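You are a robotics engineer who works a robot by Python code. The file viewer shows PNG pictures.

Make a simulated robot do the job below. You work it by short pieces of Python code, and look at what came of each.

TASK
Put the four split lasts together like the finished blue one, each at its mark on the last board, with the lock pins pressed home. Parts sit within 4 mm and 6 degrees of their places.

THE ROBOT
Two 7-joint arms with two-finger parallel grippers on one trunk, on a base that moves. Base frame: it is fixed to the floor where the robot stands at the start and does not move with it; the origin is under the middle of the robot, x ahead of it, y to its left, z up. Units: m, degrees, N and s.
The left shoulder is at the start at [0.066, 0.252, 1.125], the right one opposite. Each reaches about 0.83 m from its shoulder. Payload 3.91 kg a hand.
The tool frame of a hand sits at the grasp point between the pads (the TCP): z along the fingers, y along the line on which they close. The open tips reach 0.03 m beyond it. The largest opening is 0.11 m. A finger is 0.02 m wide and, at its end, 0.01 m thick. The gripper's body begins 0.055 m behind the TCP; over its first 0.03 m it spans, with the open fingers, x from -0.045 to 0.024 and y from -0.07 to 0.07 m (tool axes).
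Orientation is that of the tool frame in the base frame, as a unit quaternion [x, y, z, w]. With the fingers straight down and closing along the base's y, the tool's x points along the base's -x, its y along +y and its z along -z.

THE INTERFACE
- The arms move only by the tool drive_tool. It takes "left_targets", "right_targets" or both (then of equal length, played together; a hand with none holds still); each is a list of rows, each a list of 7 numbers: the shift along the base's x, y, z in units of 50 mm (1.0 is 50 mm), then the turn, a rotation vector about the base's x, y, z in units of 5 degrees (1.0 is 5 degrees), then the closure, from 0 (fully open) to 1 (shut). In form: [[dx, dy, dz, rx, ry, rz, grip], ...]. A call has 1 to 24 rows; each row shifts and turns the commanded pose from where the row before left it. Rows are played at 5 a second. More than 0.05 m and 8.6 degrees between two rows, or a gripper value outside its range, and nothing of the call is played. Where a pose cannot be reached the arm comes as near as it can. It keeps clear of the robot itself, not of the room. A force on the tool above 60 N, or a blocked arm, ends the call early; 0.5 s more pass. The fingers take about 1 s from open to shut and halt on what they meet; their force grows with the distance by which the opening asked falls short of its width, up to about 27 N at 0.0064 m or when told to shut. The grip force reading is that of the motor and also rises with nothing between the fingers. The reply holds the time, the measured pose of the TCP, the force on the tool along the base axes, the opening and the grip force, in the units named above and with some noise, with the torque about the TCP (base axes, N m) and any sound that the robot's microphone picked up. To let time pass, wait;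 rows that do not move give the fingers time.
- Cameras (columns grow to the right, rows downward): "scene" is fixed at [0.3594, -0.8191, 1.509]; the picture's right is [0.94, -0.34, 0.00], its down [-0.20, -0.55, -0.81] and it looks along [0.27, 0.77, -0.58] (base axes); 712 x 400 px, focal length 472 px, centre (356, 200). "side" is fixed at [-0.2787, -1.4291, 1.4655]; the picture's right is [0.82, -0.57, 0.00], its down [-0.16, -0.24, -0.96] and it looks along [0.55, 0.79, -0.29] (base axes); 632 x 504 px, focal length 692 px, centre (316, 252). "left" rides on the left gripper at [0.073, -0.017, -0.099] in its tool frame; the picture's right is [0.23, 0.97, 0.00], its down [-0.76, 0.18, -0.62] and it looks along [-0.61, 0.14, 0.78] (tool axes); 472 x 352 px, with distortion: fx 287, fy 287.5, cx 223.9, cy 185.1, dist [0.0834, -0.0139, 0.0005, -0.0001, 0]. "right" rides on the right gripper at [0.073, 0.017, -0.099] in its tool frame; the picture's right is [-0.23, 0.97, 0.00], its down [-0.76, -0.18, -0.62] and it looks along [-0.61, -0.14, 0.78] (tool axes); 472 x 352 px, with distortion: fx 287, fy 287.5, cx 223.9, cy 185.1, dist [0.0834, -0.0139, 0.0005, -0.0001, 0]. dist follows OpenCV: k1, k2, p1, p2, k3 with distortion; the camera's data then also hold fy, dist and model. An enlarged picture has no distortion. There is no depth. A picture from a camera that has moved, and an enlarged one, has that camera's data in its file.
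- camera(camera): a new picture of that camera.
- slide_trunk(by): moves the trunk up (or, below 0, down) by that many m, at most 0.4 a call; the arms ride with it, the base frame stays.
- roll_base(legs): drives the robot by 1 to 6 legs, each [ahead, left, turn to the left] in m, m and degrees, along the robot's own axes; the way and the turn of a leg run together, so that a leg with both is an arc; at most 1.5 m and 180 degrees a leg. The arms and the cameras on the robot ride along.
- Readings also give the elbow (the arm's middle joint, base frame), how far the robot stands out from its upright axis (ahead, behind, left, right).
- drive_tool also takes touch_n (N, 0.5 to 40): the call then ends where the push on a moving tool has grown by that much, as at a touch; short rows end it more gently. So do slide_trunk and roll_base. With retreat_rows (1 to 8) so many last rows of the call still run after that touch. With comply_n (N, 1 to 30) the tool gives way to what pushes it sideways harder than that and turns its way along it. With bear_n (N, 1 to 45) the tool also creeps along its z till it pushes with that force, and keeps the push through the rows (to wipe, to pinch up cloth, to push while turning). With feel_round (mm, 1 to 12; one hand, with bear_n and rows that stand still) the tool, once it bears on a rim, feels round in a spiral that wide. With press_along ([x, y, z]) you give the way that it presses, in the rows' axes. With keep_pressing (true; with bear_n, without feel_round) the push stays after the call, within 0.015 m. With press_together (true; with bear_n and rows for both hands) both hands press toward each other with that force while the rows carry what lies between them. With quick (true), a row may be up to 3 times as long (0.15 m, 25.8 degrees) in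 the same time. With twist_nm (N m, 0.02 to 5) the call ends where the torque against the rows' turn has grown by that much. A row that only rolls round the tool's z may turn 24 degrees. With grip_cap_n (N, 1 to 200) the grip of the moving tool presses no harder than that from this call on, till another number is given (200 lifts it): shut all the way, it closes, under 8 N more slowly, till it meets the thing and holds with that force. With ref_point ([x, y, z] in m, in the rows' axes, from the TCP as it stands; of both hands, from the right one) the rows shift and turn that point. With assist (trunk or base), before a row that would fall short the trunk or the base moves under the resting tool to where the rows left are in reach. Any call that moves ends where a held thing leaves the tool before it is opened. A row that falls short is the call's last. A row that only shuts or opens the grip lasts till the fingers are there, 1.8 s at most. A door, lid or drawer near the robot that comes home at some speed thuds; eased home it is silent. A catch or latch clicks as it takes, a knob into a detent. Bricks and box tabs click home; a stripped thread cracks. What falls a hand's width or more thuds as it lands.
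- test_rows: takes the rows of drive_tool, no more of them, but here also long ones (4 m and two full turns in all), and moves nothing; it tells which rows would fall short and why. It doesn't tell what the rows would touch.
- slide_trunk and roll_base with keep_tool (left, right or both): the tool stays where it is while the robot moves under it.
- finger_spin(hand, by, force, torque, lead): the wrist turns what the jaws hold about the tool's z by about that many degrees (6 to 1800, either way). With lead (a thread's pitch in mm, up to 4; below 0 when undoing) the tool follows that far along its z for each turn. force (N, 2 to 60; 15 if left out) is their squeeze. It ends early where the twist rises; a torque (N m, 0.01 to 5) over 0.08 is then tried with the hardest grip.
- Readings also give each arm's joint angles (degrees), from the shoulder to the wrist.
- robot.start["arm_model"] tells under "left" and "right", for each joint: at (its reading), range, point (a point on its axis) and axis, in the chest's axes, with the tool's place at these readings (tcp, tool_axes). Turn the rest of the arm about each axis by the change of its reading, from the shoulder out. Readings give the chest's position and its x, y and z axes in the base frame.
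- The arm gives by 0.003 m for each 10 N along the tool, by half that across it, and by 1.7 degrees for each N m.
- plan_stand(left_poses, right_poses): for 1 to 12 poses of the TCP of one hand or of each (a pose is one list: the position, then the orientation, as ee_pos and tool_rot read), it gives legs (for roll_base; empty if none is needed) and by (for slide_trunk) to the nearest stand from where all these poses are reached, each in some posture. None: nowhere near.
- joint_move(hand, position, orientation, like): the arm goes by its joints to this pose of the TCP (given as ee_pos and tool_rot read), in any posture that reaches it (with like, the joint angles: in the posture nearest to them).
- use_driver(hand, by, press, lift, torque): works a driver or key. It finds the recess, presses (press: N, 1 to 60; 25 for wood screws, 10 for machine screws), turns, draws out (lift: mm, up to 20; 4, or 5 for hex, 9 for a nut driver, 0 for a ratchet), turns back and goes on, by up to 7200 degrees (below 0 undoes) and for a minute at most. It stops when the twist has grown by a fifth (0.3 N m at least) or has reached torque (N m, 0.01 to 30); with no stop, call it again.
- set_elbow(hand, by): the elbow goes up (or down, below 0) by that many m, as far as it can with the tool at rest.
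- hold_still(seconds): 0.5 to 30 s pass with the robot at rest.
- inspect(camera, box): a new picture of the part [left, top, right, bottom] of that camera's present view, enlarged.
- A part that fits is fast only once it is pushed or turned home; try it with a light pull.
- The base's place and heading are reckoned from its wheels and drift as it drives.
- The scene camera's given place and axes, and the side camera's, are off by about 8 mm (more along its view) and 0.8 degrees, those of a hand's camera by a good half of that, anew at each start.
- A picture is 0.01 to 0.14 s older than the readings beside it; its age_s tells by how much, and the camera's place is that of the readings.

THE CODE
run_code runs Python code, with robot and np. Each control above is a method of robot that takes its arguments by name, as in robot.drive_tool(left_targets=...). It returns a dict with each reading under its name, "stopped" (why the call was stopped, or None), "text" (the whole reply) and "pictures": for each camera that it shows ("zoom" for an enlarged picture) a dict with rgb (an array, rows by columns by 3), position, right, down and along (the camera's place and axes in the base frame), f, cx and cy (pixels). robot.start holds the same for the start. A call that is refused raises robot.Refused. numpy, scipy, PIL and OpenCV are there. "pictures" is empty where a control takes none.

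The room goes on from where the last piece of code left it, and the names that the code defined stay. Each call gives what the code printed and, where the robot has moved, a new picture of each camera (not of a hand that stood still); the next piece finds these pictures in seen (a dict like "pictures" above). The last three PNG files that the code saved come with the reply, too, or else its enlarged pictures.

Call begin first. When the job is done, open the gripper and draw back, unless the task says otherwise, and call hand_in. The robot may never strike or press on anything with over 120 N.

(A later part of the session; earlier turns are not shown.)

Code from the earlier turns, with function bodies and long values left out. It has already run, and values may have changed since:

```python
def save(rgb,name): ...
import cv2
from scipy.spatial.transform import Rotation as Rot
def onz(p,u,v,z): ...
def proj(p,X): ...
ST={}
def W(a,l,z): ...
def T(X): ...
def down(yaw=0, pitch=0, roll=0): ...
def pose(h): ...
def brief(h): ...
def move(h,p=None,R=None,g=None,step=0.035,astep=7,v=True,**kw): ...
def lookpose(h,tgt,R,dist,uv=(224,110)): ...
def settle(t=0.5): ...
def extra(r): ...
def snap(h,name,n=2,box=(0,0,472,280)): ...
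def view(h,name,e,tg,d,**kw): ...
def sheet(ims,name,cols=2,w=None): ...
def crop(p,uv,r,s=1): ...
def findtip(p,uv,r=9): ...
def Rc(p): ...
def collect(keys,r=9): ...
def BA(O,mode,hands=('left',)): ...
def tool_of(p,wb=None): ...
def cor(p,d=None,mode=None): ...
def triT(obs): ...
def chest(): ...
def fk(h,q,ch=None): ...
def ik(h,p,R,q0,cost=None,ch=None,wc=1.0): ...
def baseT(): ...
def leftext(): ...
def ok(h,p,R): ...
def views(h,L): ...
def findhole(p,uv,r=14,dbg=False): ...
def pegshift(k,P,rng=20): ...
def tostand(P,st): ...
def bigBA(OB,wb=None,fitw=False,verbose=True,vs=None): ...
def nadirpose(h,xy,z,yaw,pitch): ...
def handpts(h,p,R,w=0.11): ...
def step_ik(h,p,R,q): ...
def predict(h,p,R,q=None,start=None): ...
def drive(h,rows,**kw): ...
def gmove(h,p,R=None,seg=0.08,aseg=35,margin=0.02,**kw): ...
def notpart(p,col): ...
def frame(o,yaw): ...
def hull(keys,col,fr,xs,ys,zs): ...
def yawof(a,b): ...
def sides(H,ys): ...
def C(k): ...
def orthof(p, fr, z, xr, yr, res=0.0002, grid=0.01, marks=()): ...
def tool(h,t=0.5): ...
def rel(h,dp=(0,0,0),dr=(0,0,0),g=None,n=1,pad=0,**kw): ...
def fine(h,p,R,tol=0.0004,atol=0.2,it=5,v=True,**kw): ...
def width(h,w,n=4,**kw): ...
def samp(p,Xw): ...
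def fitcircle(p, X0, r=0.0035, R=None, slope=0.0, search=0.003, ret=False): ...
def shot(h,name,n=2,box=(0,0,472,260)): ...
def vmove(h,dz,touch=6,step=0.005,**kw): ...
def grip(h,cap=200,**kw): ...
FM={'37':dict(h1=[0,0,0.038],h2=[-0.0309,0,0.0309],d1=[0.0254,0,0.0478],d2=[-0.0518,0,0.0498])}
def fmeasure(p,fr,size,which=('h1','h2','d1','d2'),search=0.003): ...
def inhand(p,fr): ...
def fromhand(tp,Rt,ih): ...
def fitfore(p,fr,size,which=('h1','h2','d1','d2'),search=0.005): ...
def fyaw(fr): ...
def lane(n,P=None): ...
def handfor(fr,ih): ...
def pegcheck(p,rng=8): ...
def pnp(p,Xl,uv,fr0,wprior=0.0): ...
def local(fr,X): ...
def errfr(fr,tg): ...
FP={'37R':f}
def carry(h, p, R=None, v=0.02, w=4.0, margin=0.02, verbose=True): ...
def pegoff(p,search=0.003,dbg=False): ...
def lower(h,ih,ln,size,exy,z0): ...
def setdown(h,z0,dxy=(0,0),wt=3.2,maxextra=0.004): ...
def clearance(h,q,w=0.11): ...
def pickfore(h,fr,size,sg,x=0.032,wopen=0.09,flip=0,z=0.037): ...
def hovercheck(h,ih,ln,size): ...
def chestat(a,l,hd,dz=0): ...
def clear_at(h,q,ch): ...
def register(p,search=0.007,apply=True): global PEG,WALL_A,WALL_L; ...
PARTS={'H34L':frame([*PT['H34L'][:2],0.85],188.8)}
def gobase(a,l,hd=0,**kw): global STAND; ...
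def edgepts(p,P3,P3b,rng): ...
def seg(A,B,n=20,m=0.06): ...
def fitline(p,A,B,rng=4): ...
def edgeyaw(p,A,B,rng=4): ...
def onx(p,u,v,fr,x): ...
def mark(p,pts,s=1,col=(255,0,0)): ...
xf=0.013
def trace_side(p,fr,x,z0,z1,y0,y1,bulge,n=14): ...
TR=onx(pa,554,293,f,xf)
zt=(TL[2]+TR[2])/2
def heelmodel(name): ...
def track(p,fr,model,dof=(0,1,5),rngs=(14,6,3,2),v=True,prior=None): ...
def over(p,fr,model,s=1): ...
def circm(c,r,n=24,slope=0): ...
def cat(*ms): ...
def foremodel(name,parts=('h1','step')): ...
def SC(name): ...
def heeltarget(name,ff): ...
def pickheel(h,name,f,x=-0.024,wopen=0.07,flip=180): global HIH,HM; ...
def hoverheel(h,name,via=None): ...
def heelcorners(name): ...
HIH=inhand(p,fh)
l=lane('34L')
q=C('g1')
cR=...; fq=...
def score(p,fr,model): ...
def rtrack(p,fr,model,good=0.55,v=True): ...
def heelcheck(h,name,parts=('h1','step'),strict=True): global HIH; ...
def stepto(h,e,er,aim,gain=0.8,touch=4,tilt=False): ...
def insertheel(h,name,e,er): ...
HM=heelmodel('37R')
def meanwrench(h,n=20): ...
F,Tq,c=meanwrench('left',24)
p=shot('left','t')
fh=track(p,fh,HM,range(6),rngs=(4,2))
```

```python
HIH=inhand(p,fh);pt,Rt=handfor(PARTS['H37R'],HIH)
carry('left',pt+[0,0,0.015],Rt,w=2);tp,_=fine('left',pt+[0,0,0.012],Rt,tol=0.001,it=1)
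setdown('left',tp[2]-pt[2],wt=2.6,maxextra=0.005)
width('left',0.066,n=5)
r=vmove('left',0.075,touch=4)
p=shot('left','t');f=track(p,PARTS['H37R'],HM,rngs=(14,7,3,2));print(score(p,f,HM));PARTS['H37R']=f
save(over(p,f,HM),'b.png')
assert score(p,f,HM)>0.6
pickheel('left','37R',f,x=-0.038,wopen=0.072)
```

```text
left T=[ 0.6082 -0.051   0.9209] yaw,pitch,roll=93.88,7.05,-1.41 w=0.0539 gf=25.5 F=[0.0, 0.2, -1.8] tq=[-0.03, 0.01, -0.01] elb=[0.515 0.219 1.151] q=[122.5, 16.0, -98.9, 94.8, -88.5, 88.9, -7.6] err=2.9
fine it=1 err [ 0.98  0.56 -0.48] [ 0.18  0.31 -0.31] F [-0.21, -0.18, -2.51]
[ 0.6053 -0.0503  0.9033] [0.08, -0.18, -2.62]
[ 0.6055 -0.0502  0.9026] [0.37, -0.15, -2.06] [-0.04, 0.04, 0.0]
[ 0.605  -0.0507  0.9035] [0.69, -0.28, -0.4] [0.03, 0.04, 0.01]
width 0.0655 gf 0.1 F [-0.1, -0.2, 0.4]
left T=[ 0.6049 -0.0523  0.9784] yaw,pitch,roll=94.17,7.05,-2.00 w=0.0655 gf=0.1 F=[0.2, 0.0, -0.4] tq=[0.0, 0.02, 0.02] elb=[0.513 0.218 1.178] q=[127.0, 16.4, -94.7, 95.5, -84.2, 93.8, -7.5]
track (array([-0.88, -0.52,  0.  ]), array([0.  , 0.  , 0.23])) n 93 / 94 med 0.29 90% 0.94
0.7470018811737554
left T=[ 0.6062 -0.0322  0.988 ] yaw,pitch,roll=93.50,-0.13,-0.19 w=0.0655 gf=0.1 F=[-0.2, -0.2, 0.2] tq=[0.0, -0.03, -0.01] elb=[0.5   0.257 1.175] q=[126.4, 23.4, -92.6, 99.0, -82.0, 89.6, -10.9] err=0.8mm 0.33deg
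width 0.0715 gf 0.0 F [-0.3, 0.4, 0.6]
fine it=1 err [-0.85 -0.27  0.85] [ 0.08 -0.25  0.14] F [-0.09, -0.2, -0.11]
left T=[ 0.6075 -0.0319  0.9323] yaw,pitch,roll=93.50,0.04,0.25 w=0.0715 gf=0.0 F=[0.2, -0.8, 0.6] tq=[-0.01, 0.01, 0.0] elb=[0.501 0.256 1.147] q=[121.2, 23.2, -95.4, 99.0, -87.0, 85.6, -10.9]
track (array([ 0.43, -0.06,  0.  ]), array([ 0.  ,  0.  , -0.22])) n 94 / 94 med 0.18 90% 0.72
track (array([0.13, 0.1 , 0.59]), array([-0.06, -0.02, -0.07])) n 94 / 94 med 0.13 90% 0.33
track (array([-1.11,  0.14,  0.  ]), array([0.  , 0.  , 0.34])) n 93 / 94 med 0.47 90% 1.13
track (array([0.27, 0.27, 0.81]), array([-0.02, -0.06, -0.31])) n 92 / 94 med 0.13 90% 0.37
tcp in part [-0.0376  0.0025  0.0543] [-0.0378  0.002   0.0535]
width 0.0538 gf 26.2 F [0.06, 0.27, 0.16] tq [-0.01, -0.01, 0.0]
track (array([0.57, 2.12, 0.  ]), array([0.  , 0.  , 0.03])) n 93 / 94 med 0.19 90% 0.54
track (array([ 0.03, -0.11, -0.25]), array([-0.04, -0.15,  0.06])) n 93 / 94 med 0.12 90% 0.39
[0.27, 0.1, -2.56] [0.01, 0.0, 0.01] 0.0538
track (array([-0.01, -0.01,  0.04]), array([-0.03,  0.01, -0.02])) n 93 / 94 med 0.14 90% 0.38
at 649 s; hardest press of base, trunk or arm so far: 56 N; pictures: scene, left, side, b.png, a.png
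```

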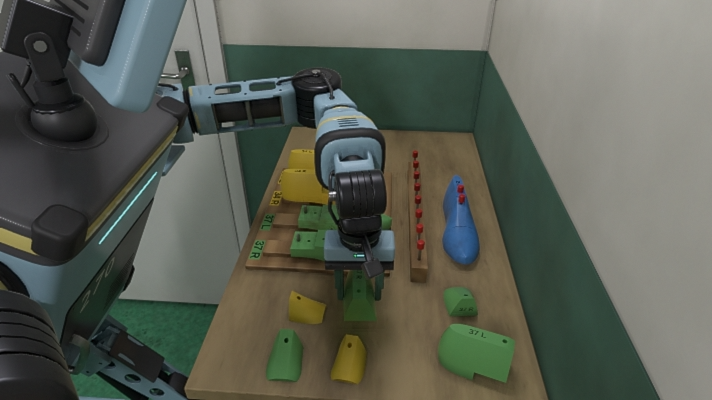

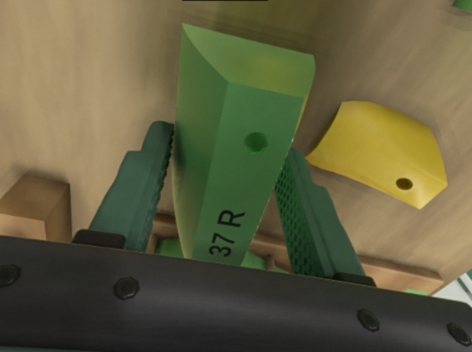

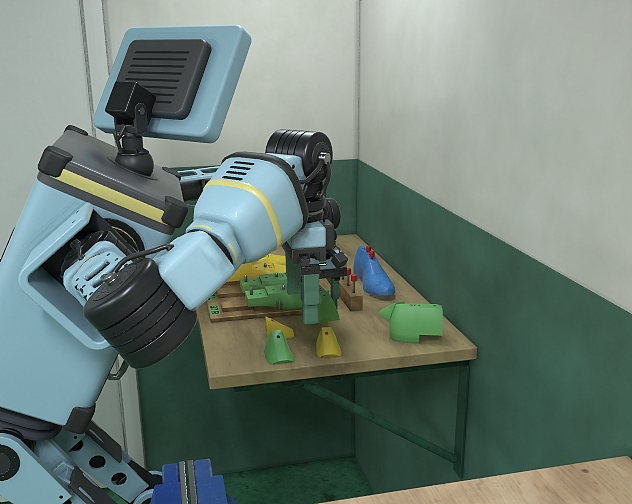

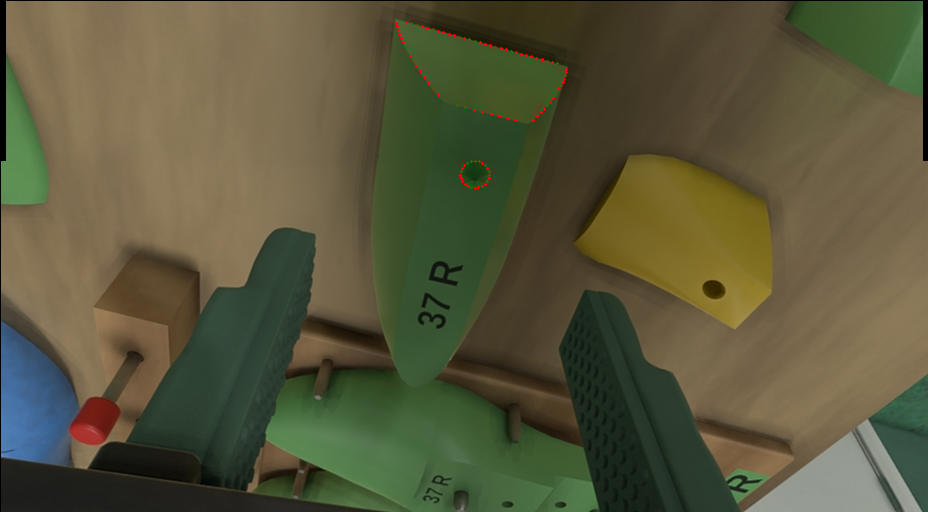

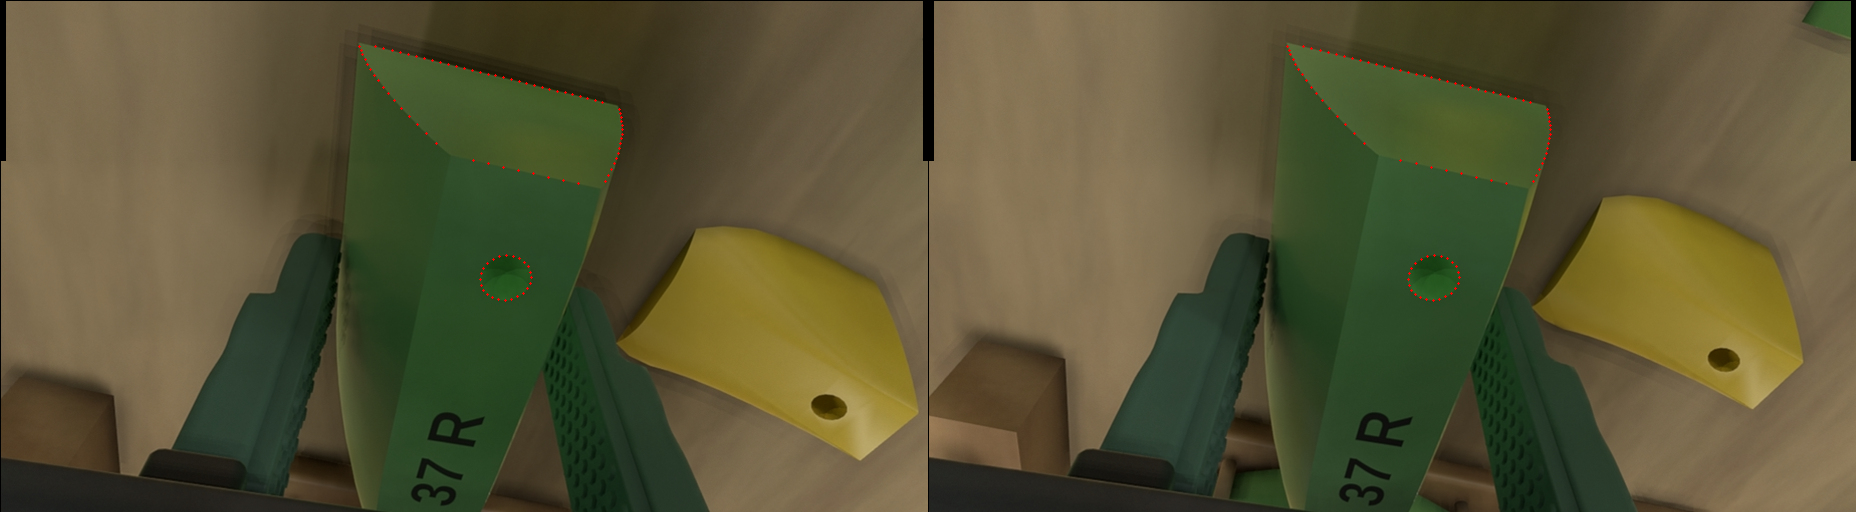

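```python
q=C('L16');f0=frame([*fitcircle(q,onz(q,403,240,0.888),0.0032)[:2],0.85],180.2);f0=track(q,f0,foremodel('37R',('h1','h2','d1','step')))
XS=np.linspace(-0.0145,0.034,17);SIDE={}
for sg,y0,y1 in((-1,-0.0236,-0.027),(1,0.0287,0.0295)):
    ys=np.linspace(y0,y1,len(XS))
    for rng in(7,3):
        L=np.stack([XS,ys,0*XS+0.038],1);u,n,w=edgepts(q,f0[0]+f0[1].apply(L),f0[0]+f0[1].apply(L+np.gradient(L,axis=0)*0.05),rng)
        Q=np.array([local(f0,onz(q,*x,0.888)) for x in u]);c=np.polyfit(Q[:,0],Q[:,1],3,w=w+0.01);ys=np.polyval(c,XS)
    SIDE[sg]=c;print((Q[:,1]*1000).round(1),w.round(1))
_fm=foremodel
def foremodel(name,parts=('h1','step')):
    s=1.0 if name[:2]=='37' else 0.909;sg=-1 if name[2]=='L' else 1;z=FM[name[:2]]['h1'][2];ms=[]
    rest=[n for n in parts if n!='sides']
    if rest: ms.append(_fm(name,rest))
    if 'sides' in parts:
        x=np.linspace(-0.0152,-0.006,12)
        for c in SIDE.values(): ms.append((np.stack([x*s,np.polyval(c,x)*s*sg,0*x+z],1),np.stack([(x+3e-4)*s,np.polyval(c,x+3e-4)*s*sg,0*x+z],1)))
    return cat(*ms)
def heelcheck(h,name,parts=('step','sides'),strict=True):
    global HIH
    p=shot(h,'t');f0=fromhand(p['tp'],p['Rt'],HIH)
    if strict: fh,sc=rtrack(p,f0,HM)
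    else: fh,sc=f0,1
    FMo=foremodel(name,parts);best=(0,None)
    for dx in(0,-1,1,-2,2):
        for dy in(0,-1.5,1.5):
            g=track(p,(FP[name][0]+W(dx/1000,dy/1000,0),FP[name][1]),FMo,rngs=(4,2),v=False);s=score(p,g,FMo)-0.03*np.linalg.norm(g[0]-FP[name][0])*1000
            if s>best[0]: best=(s,g)
    sf,ff=best
    im=mark(p,np.vstack([fh[0]+fh[1].apply(HM[0]),ff[0]+ff[1].apply(FMo[0])]))
    if sc<0.5 or (sf<0.45 and strict): save(im,'a.png');raise RuntimeError(f'poor fit {sc} {sf}')
    HIH=inhand(p,fh)
    tg=heeltarget(name,ff);dow=np.array([FM[name[:2]]['d2'][0]-FM[name[:2]]['h2'][0],0,0.0182*SC(name)])
    e=(local(tg,fh[0]+fh[1].apply(dow))-dow)*1000;er=errfr(fh,tg)[1]
    print('  ERR at dowel',e.round(2),'rot',er,'fore',errfr(ff,FP[name])[0][:2],errfr(ff,FP[name])[1][2],round(sf,2),pegoff(p),'F',ST[h+'_mean force'],'w',ST[h+'_gripper_width'])
    return im,e,er,fh,ff
def hoverheel(h,name,via=None,z=0.985):
    p,R=pose(h);carry(h,np.array([p[0],p[1],z]),v=0.015)
    tg=heeltarget(name,FP[name]);pt,Rt=handfor(tg,HIH)
    if via: carry(h,W(*via[:2],z),down(via[2]),v=0.012,w=3)
    carry(h,np.array([pt[0],pt[1],z]),Rt,v=0.012,w=3)
    carry(h,pt+W(-0.001,0,0.034),Rt);fine(h,pt+W(-0.001,0,0.034),Rt,tol=0.001,it=1)
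    return heelcheck(h,name)
im,e,er,fh,ff=hoverheel('left','37R',(0.53,0.04,140));save(cv2.resize(im,None,fx=1.5,fy=1.5),'a.png')
```

```text
track (array([ 0.03, -0.  ,  0.  ]), array([0.  , 0.  , 0.06])) n 94 / 94 med 0.32 90% 0.83
[-23.7 -23.7 -23.7 -23.8 -24.1 -24.3 -24.6 -24.9 -25.1 -25.4 -25.6 -25.9 -26.1 -26.4 -26.8 -27.1 -27.1] [1. 1. 1. 1. 1. 1. 1. 1. 1. 1. 1. 1. 1. 1. 1. 1. 1.]
[29.6 29.1 29.3 29.5 29.8 30.1 30.4 30.6 30.7 30.9 30.9 30.9 30.8 30.7 30.6 30.4 30. ] [1. 1. 1. 1. 1. 1. 1. 1. 1. 1. 1. 1. 1. 1. 1. 1. 1.]
left T=[ 0.6068 -0.033   0.9833] yaw,pitch,roll=93.50,0.44,-0.17 w=0.0538 gf=26.3 F=[0.0, 0.6, -2.1] tq=[0.0, 0.02, -0.01] elb=[0.503 0.258 1.172] q=[125.8, 22.8, -92.4, 98.5, -82.6, 90.0, -10.9] err=2.0
left T=[0.5302 0.0394 0.9856] yaw,pitch,roll=139.88,-0.26,-0.02 w=0.0538 gf=26.3 F=[-0.4, 0.4, -2.7] tq=[-0.01, 0.0, 0.0] elb=[0.458 0.341 1.181] q=[130.0, 39.1, -93.8, 121.6, -80.3, 88.1, 42.0] err=0.8
left T=[0.4584 0.1123 0.987 ] yaw,pitch,roll=179.70,0.47,-0.02 w=0.0538 gf=27.3 F=[-0.2, 0.9, -1.8] tq=[-0.03, 0.0, 0.02] elb=[0.391 0.412 1.182] q=[134.4, 55.9, -96.4, 138.9, -78.0, 88.0, 82.1] err=2.2
left T=[0.4599 0.113  0.9581] yaw,pitch,roll=-179.85,0.47,-0.61 w=0.0538 gf=26.5 F=[0.2, 0.5, -2.7] tq=[0.0, 0.0, -0.03] elb=[0.394 0.412 1.168] q=[130.8, 55.6, -98.7, 139.6, -83.4, 86.4, 83.4] err=2.5
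fine it=1 err [1.47 0.83 0.2 ] [ 0.18 -0.14  0.38] F [0.39, -0.06, -2.47]
rtrack score 0.95 (array([-0.03,  0.01, -0.09]), array([ 0.04,  0.01, -0.05]))
  ERR at dowel [-2.02 -1.23 33.68] rot [-0.14  0.14 -0.4 ] fore [-0.47  0.15] -0.02 0.75 {} F [0.25, 0.16, -2.81] w 0.0538
at 663 s; hardest press of base, trunk or arm so far: 56 N; pictures: scene, left, side, a.png
```

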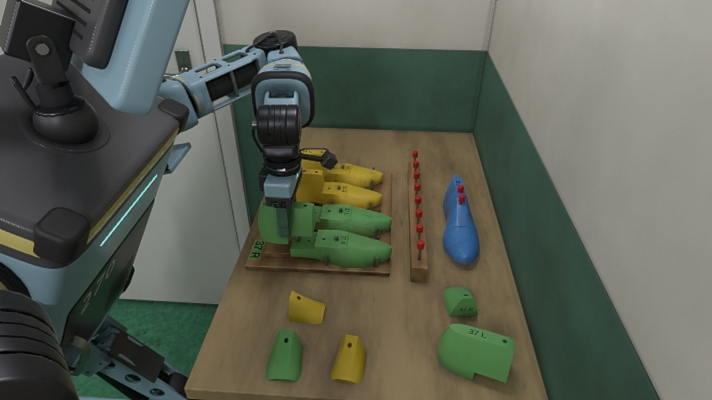

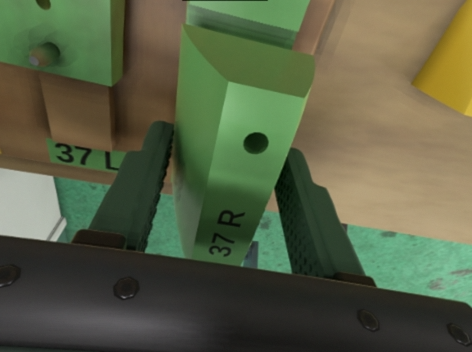

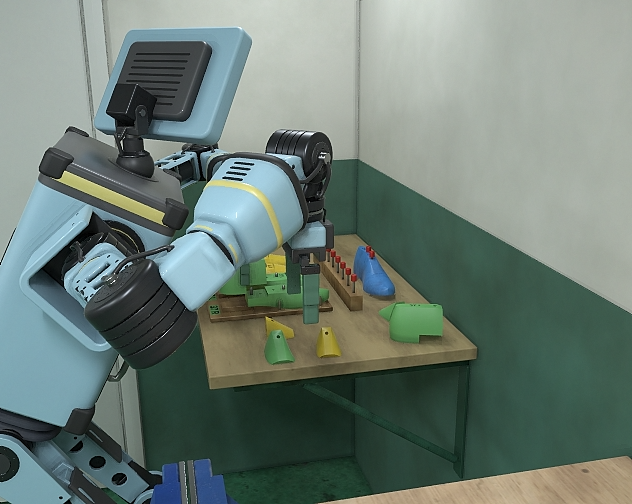

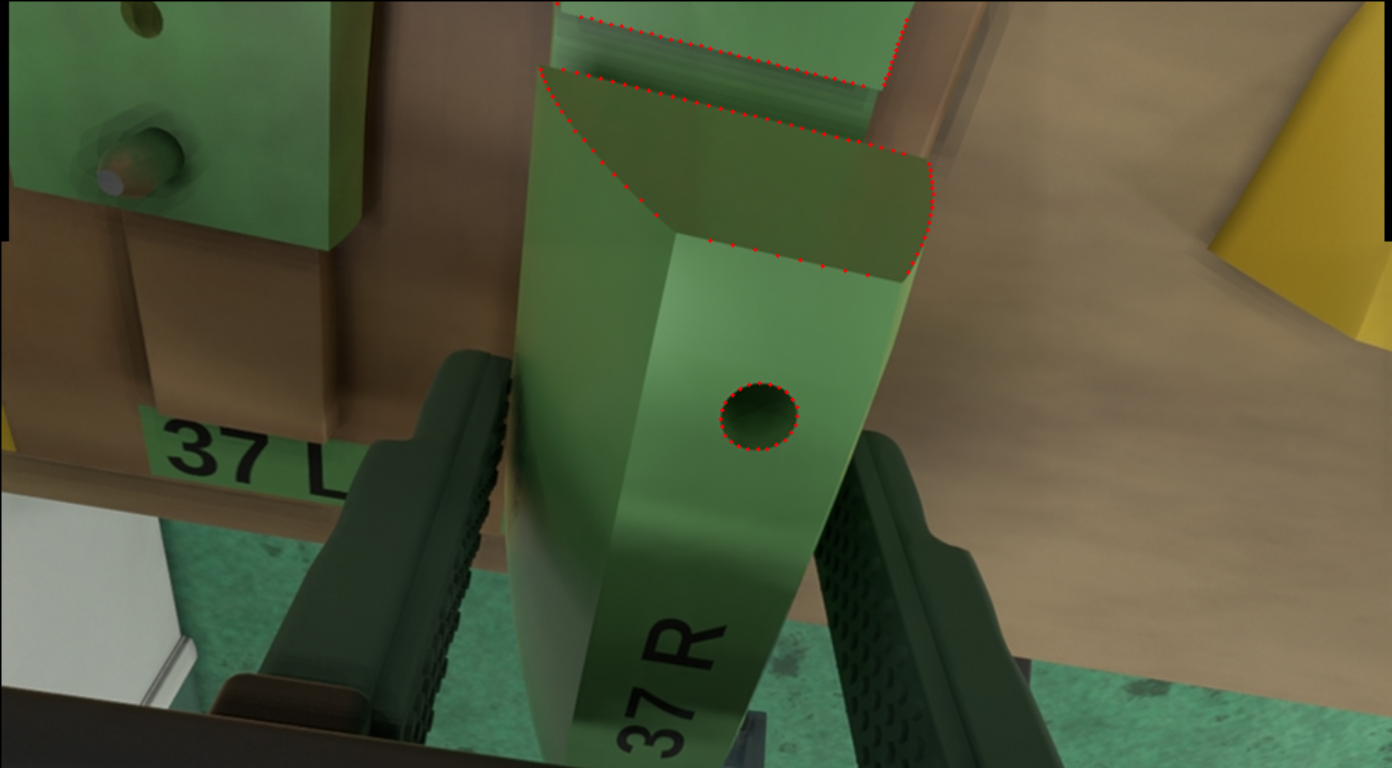

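```python
def insertheel(h,name,e,er):
    s=SC(name)
    r=stepto(h,e,er,[-0.8,0,max(26*s,e[2]-6)],tilt=True);im,e,er,fh,ff=heelcheck(h,name)
    for k,aim in enumerate(([-0.8,0,22*s],[-0.7,0,15*s],[-0.4,0,10*s])):
        if k==1:
            for j in range(3):
                if -1.7<e[0]<-0.1 and abs(e[1])<0.9 and abs(er[2])<0.4: break
                r=stepto(h,e,er,[-0.8,0,max(e[2]-0.5,21.5*s)]);im,e,er,fh,ff=heelcheck(h,name)
        r=stepto(h,e,er,aim)
        im,e,er,fh,ff=heelcheck(h,name);save(im,'a.png')
        if r['stopped'] or ST[h+'_mean force'][2]>0.5: return False,e,er
    r=stepto(h,e,er,[-0.3,0,4],gain=0.5)
    im,e,er,fh,ff=heelcheck(h,name,strict=False);save(im,'a.png')
    if r['stopped']: return False,e,er
    r=rel(h,(0,0,-(e[2]+2.5)/1000),n=5,touch_n=6)
    im,e,er,fh,ff=heelcheck(h,name,strict=False);save(im,'a.png')
    return True,e,er
print(insertheel('left','37R',e,er))
save(robot.inspect(camera='scene',box=[245,190,405,280])['pictures']['zoom']['rgb'],'b.png')
```

```text
rtrack score 0.95 (array([0.01, 0.01, 0.  ]), array([ 0.01, -0.01, -0.  ]))
  ERR at dowel [-1.09  0.26 28.7 ] rot [-0.08  0.14  0.07] fore [-0.44  1.88] -0.02 0.71 {} F [0.18, 0.09, -2.37] w 0.0538
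rtrack score 0.95 (array([ 0.  , -0.  , -0.01]), array([-0.  , -0.01, -0.  ]))
  ERR at dowel [-0.92 -0.67 24.48] rot [-0.13  0.09  0.09] fore [-0.1   1.26] -0.06 0.73 {} F [0.16, 0.16, -2.28] w 0.0538
rtrack score 0.95 (array([ 0.02, -0.  ,  0.02]), array([-0.  , -0.01,  0.  ]))
  ERR at dowel [-0.66 -0.08 16.01] rot [-0.15  0.13  0.02] fore [-0.15  0.95] -0.02 0.74 {} F [0.57, 0.06, -2.43] w 0.0538
rtrack score 0.95 (array([-0.03, -0.02, -0.02]), array([-0.01,  0.02,  0.01]))
  ERR at dowel [ 1.18  0.05 10.54] rot [-0.12  0.06 -0.07] fore [-0.45  1.74] 0.11 0.71 {} F [-0.28, -0.27, -2.36] w 0.0538
  ERR at dowel [-0.34  0.35  4.28] rot [-0.17  0.12  0.39] fore [-1.03  1.13] -0.39 0.71 {} F [-0.02, -0.07, -2.3] w 0.0538
  >> stopped in row 5 (left hand): the force on the tool changed by as much as was asked; the commanded pose now lies on the row's line, as far along as the tool got ["stopped in row 5 (left hand): the force on the tool changed by as much as was asked; the commanded pose now lies on the row's line, as far along as the tool got"]
  ERR at dowel [-0.17 -0.17  0.56] rot [-0.2   0.12  0.45] fore [-0.72  1.8 ] -0.5 0.71 {} F [0.23, 0.16, -2.47] w 0.0538
(True, array([-0.1659, -0.1738,  0.5574]), array([-0.2 ,  0.12,  0.45]))
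at 674 s; hardest press of base, trunk or arm so far: 56 N; pictures: scene, left, side, a.png, b.png
```

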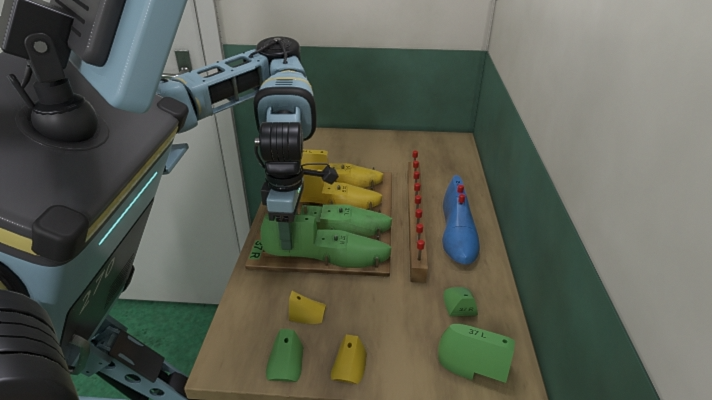

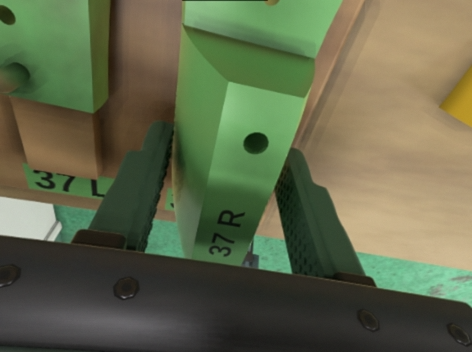

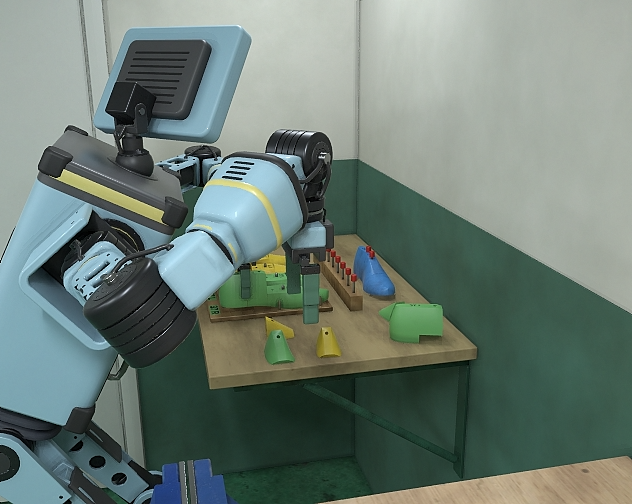

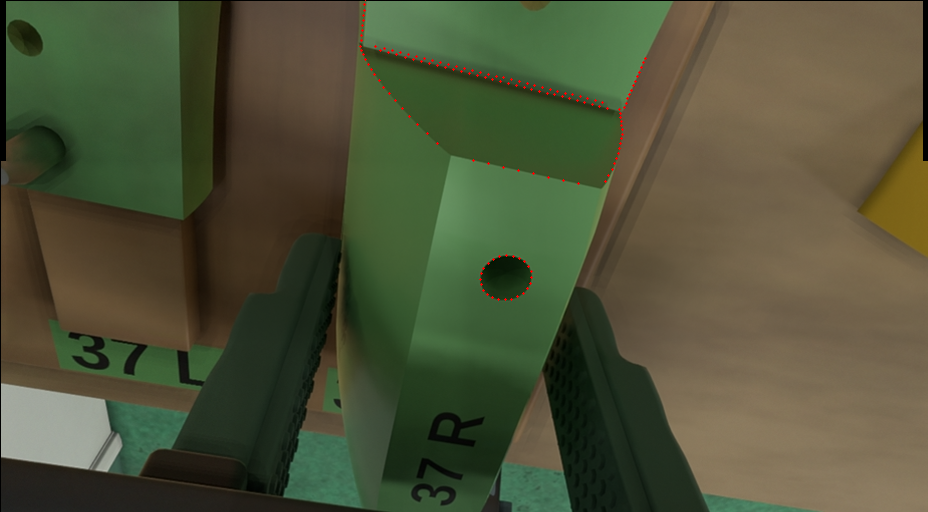

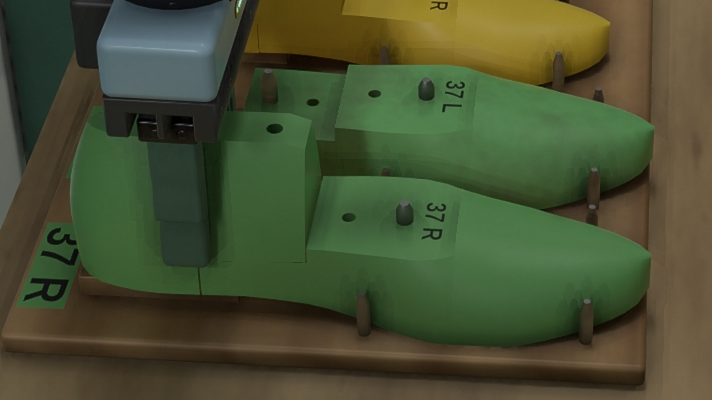

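```python
width('left',0.066,n=4)
r=vmove('left',0.08,touch=5,step=0.005)
width('left',0.11)
gmove('left',W(0.52,0.15,1.02),down(180))
p=shot('left','t');register(p)
for n in('37R','37L'): FP[n]=track(p,lane(n),foremodel(n,('h1','d1')),rngs=(8,4,2));print(n,errfr(FP[n],lane(n)))
save(p['rgb'],'b.png')
gmove('left',W(0.56,0.0,1.04),down(90));gmove('left',W(0.58,-0.05,1.04),down(0))
gobase(0.23,-0.15)
gmove('left',W(0.62,0.10,1.04),down(20,0))
p=shot('left','t');register(p)
gmove('left',W(0.78,-0.13,1.03),down(0,-5))
p=shot('left','t');save(p['rgb'],'a.png')
```

```text
width 0.0655 gf 0.1 F [0.4, -0.8, -0.7]
left T=[0.4572 0.1135 1.0072] yaw,pitch,roll=179.70,0.61,-0.11 w=0.0655 gf=0.1 F=[-0.4, 0.4, 0.1] tq=[0.0, 0.01, 0.02] elb=[0.39  0.412 1.193] q=[135.6, 55.9, -94.1, 138.4, -74.6, 89.9, 81.9]
width 0.1099 gf 0.1 F [0.3, 0.7, -0.2]
left T=[0.5191 0.1513 1.0195] yaw,pitch,roll=179.70,0.27,-0.18 w=0.1099 gf=0.2 F=[0.5, 0.1, -0.4] tq=[-0.02, 0.01, 0.0] elb=[0.378 0.423 1.183] q=[134.3, 58.9, -93.2, 126.2, -76.3, 94.0, 67.4] err=1.6mm 0.44deg
register [0, 1, 2, 3, 4] t mm [0.14 0.92] deg 0.085 res 0.62
track (array([-0.93, -0.31,  0.  ]), array([ 0.  ,  0.  , -0.64])) n 40 / 40 med 0.26 90% 0.53
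37R (array([-0.93, -0.31,  0.  ]), array([ 0.  ,  0.  , -0.64]))
track (array([-0.54,  0.3 ,  0.  ]), array([ 0.  ,  0.  , -0.25])) n 40 / 40 med 0.28 90% 0.52
37L (array([-0.54,  0.3 ,  0.  ]), array([ 0.  ,  0.  , -0.25]))
left T=[ 0.5599 -0.      1.0389] yaw,pitch,roll=90.13,0.10,-0.06 w=0.1099 gf=0.0 F=[0.1, 0.4, 0.2] tq=[0.0, -0.01, -0.02] elb=[0.482 0.292 1.19 ] q=[129.0, 30.4, -86.2, 109.9, -77.2, 95.7, -9.2] err=1.1mm 0.17deg
left T=[ 0.5803 -0.0497  1.0402] yaw,pitch,roll=0.40,0.29,-0.29 w=0.1099 gf=0.1 F=[0.3, -0.1, -0.2] tq=[-0.01, 0.01, -0.02] elb=[0.504 0.246 1.175] q=[124.9, 20.9, -81.5, 100.7, -81.1, 99.3, -98.5] err=0.4mm 0.57deg
base [ 0.233  -0.1467  0.1   ] stand 7 [0.506, 0.294, 0.405, 0.644]
left T=[0.6211 0.1015 1.0413] yaw,pitch,roll=20.12,-0.00,0.11 w=0.1099 gf=0.0 F=[0.1, 0.1, 0.3] tq=[0.0, 0.03, 0.01] elb=[0.493 0.372 1.158] q=[124.7, 58.5, -77.4, 127.3, -75.5, 102.4, -89.2] err=2.3mm 0.17deg
register [1, 2, 8, 9, 10, 11, 12, 13] t mm [-3.24  0.85] deg -0.178 res 0.22
left T=[ 0.7808 -0.1321  1.0292] yaw,pitch,roll=0.01,-5.10,-0.19 w=0.1099 gf=0.1 F=[0.4, 0.2, -0.3] tq=[-0.01, 0.0, 0.04] elb=[0.629 0.124 1.175] q=[126.3, 8.2, -85.7, 69.5, -79.5, 100.2, -117.2] err=2.4mm 0.22deg
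at 701 s; hardest press of base, trunk or arm so far: 56 N; pictures: scene, right, left, side, b.png, a.png
```

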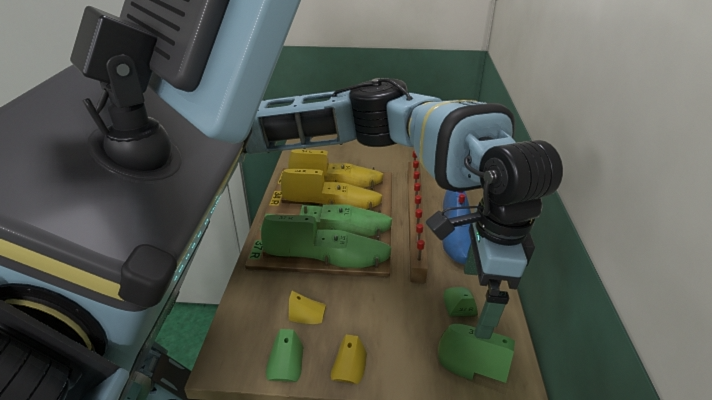

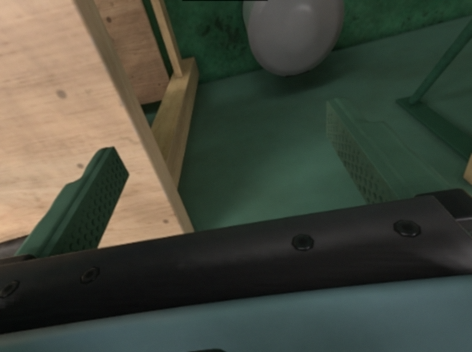

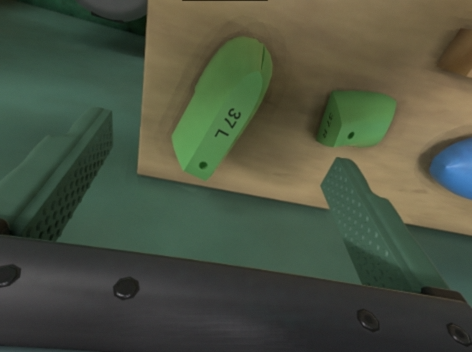

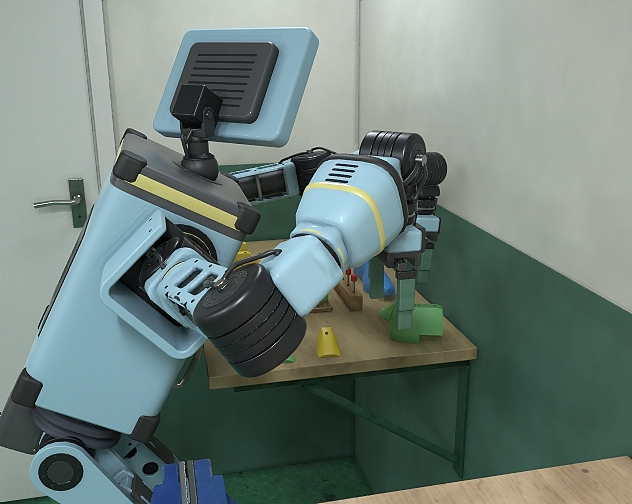

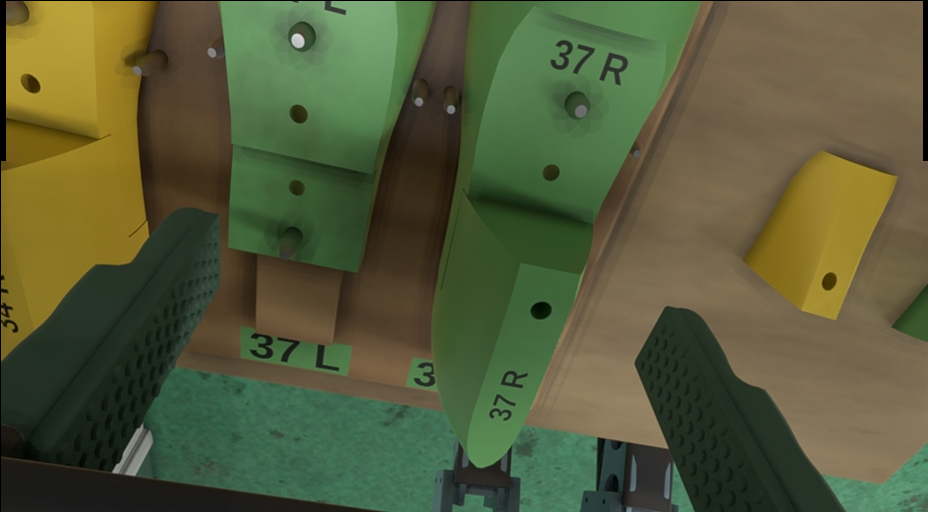

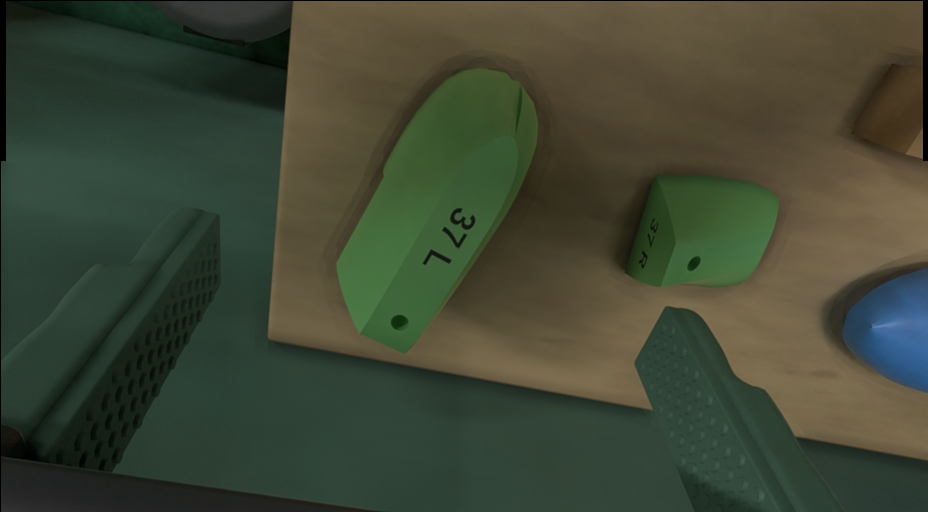

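```python
X=fitcircle(p,onz(p,399,322,0.9257),0.0037);Rr=onz(p,516,136,0.9257);yaw=yawof(Rr,X);print(T(X),yaw,np.linalg.norm(X-Rr))
f=frame([*X[:2],0.85],yaw);print('front bottom corner',local(f,onz(p,337,264,0.87)),'top',local(f,onz(p,361,333,0.9217)),local(f,onz(p,405,353,0.9217)))
PARTS['H37L']=f
pg=f[0]+f[1].apply([-0.042,-0.001,0.044]);Rg=down(yaw);print(predict('left',pg,Rg),ok('left',pg,Rg))
gmove('left',pg+[0,0,0.085],Rg,step=0.02);width('left',0.074);fine('left',pg+[0,0,0.085],Rg,tol=0.001,it=1)
r=vmove('left',-0.085,touch=4);assert not r['stopped']
p0=shot('left','g0');print(local(f,p0['tp']))
grip('left');p1=shot('left','g1');ih=inhand(p1,f)
rel('left',(0,0,0.02),n=8);p2=shot('left','g2');print(ST['left_mean force'],ST['left_gripper_width'])
sheet([p0,p1,p2],'a.png')
```

```text
[ 0.8317 -0.1364  0.9257] -17.351705634414778 0.08441630791564977
front bottom corner [ 0.0159 -0.029   0.02  ] top [ 0.0148 -0.0106  0.0717] [0.0144 0.0103 0.0717]
((np.float64(0.04225712635066153), 'wrist'), array([ 115.2092,   10.7493,  -92.6852,   74.8997,  -91.8196,   86.1928, -133.1505])) True
left T=[ 0.7933 -0.1247  0.9797] yaw,pitch,roll=-17.47,-0.07,-0.15 w=0.1099 gf=0.0 F=[-0.3, 0.2, -0.9] tq=[-0.04, 0.04, 0.06] elb=[0.632 0.14  1.148] q=[122.3, 10.6, -88.0, 74.0, -86.6, 93.7, -133.9] err=2.1mm 0.20deg
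width 0.074 gf 0.1 F [0.2, 0.0, -0.5]
fine it=1 err [-0.2  -0.14 -0.26] [ 0.11 -0.15 -0.06] F [-0.07, 0.09, -0.38]
left T=[ 0.79   -0.1258  0.8935] yaw,pitch,roll=-17.32,-0.07,-0.15 w=0.074 gf=0.0 F=[0.6, -0.8, -0.4] tq=[-0.01, -0.01, 0.0] elb=[0.628 0.138 1.105] q=[114.8, 10.7, -92.0, 75.1, -92.2, 86.7, -133.0]
[-0.0427 -0.002   0.0439]
width 0.0544 gf 26.7 F [-0.16, -0.08, 0.06] tq [0.0, 0.01, 0.01]
[-0.19, -0.26, -2.7] 0.0544
at 714 s; hardest press of base, trunk or arm so far: 56 N; pictures: scene, left, side, a.png
```

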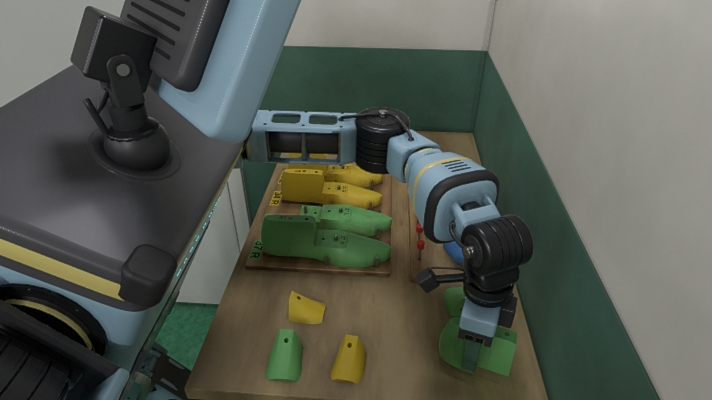

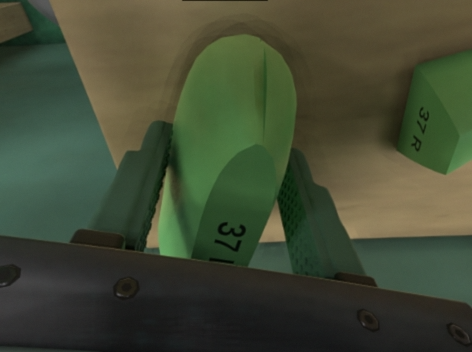

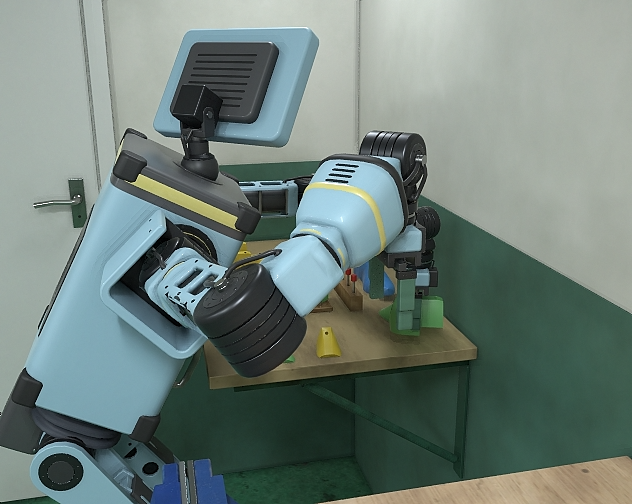

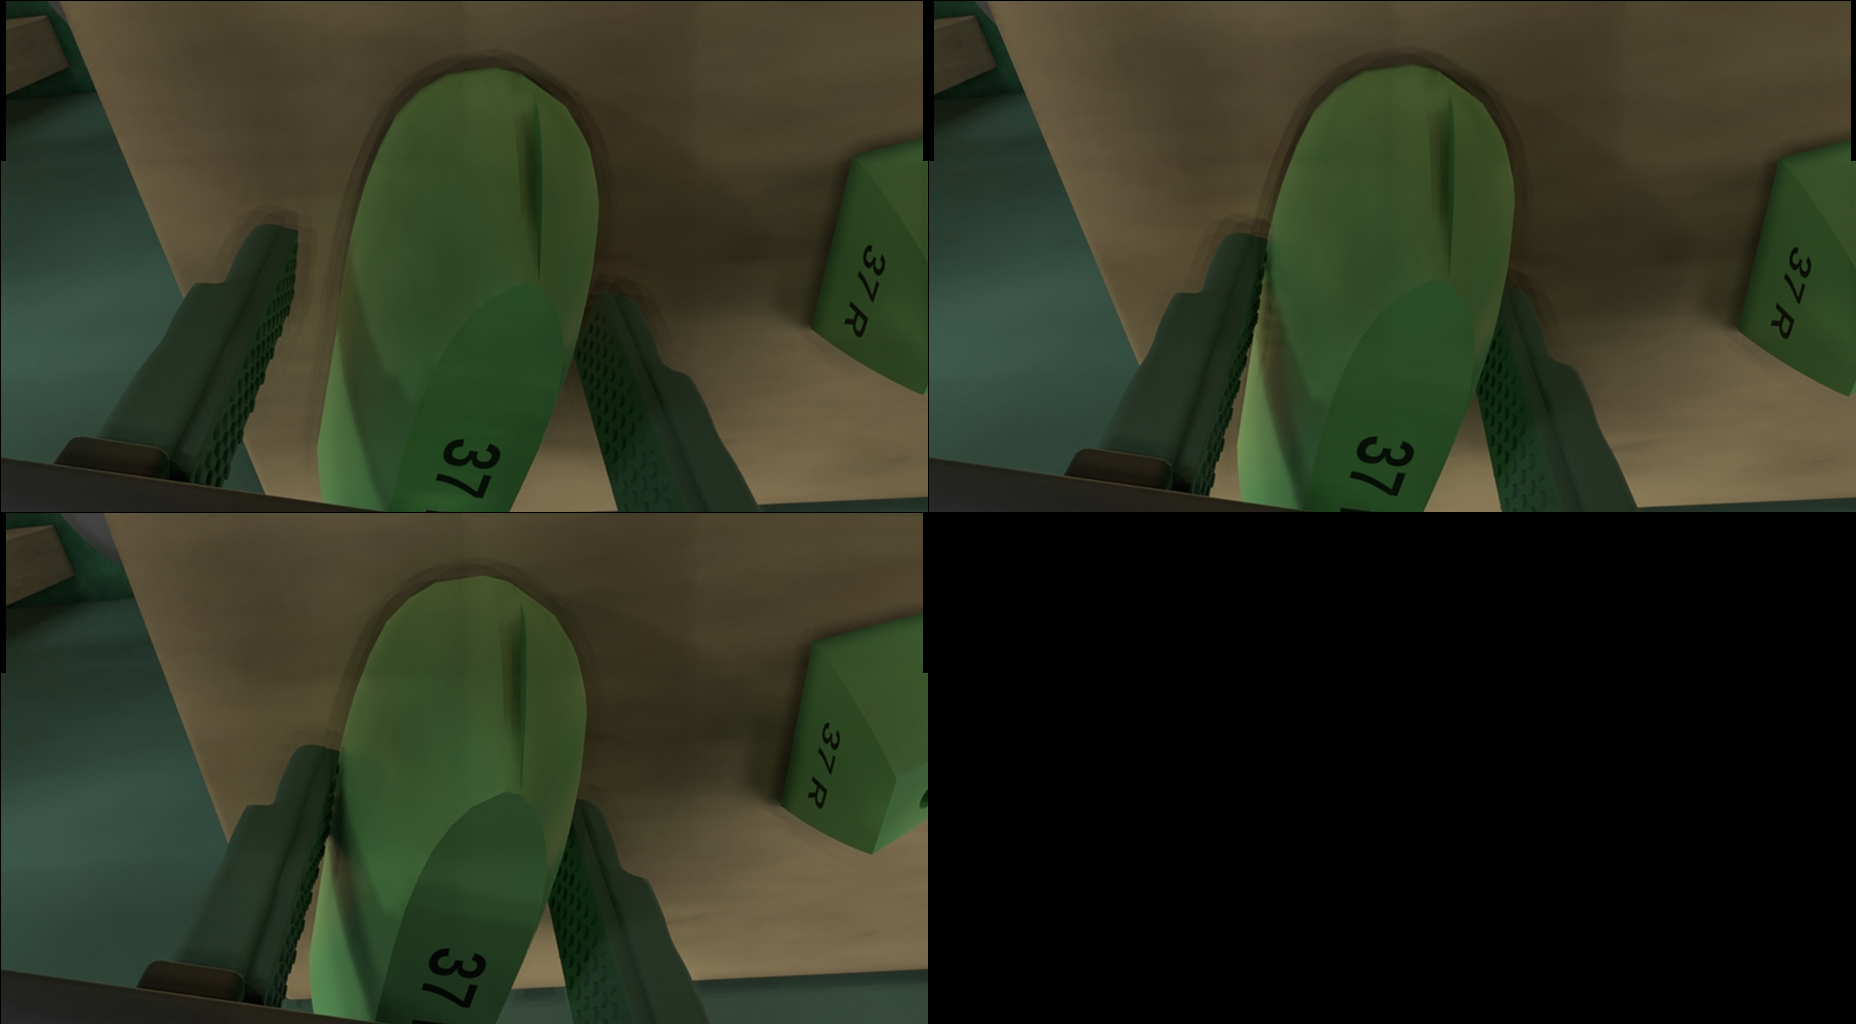

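```python
p,R=pose('left');carry('left',p+[0,0,0.035])
tg=frame(W(0.68,-0.07,0.85),-55);pt,Rt=handfor(tg,ih)
carry('left',pt+[0,0,0.055],Rt,v=0.012,w=3)
carry('left',pt+[0,0,0.01],Rt);tp,_=fine('left',pt+[0,0,0.01],Rt,tol=0.001,it=1)
setdown('left',tp[2]-pt[2],wt=2.6,maxextra=0.005)
assert ST['left_mean force'][2]>-1.6
width('left',0.072,n=5)
r=vmove('left',0.10,touch=4);assert not r['stopped']
gmove('left',W(0.66,-0.05,1.0),down(35));gmove('left',W(0.675,-0.065,1.0),down(125))
p=shot('left','t');HM=heelmodel('37L')
X=fitcircle(p,tg[0]+[0,0,0.0757],0.0037,search=0.006);f=track(p,(X-[0,0,0.0757],tg[1]),HM,rngs=(14,7,3,2));print(score(p,f,HM));PARTS['H37L']=f
save(over(p,f,HM),'b.png')
```

```text
left T=[ 0.7895 -0.1261  0.9495] yaw,pitch,roll=-17.32,-0.11,-0.04 w=0.0544 gf=26.9 F=[-0.3, 0.5, -2.3] tq=[0.01, 0.01, -0.03] elb=[0.631 0.14  1.133] q=[119.4, 10.9, -89.1, 75.6, -88.9, 91.4, -132.8] err=1.8
left T=[ 0.6541 -0.0353  0.9476] yaw,pitch,roll=-55.11,0.18,0.14 w=0.0544 gf=26.5 F=[0.4, 0.2, -2.5] tq=[0.0, 0.02, 0.01] elb=[0.592 0.268 1.129] q=[118.0, 34.1, -88.3, 118.1, -89.2, 91.5, -151.1] err=1.3
left T=[ 0.6512 -0.0373  0.9037] yaw,pitch,roll=-54.95,-0.11,-0.23 w=0.0544 gf=27.5 F=[-0.1, 0.5, -2.8] tq=[0.03, -0.03, -0.03] elb=[0.59  0.264 1.105] q=[113.4, 33.8, -91.3, 117.7, -94.6, 88.4, -151.0] err=2.7
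fine it=1 err [-0.95 -0.81  0.1 ] [ 0.05 -0.11  0.02] F [0.31, 0.29, -2.67]
[ 0.6545 -0.035   0.8966] [0.16, 0.11, -2.44]
[ 0.6546 -0.035   0.8964] [-0.36, -0.01, -0.65] [0.04, -0.05, 0.02]
width 0.0723 gf 0.0 F [0.5, -0.1, 0.2]
left T=[ 0.6537 -0.037   0.9964] yaw,pitch,roll=-54.95,-0.02,-0.16 w=0.0723 gf=0.0 F=[-0.4, -0.1, 0.1] tq=[-0.02, 0.01, 0.01] elb=[0.591 0.263 1.152] q=[122.7, 33.5, -84.5, 116.7, -82.5, 95.4, -151.3]
left T=[ 0.6617 -0.0502  1.0016] yaw,pitch,roll=34.93,-0.10,0.13 w=0.0723 gf=0.2 F=[0.0, 0.2, -0.1] tq=[0.01, 0.01, 0.02] elb=[0.595 0.249 1.169] q=[128.5, 30.9, -88.5, 113.7, -79.2, 92.6, -62.0] err=2.4mm 0.18deg
left T=[ 0.6753 -0.0636  0.9992] yaw,pitch,roll=125.05,-0.32,0.04 w=0.0723 gf=0.0 F=[-0.7, 0.0, 0.4] tq=[-0.01, 0.0, 0.01] elb=[0.599 0.235 1.197] q=[133.7, 28.1, -95.2, 110.0, -76.8, 87.1, 26.0] err=1.7mm 0.33deg
track (array([0.07, 0.03, 0.  ]), array([0.  , 0.  , 1.03])) n 94 / 94 med 0.11 90% 0.43
0.8724242686832101
at 740 s; hardest press of base, trunk or arm so far: 56 N; pictures: scene, left, side, b.png
```

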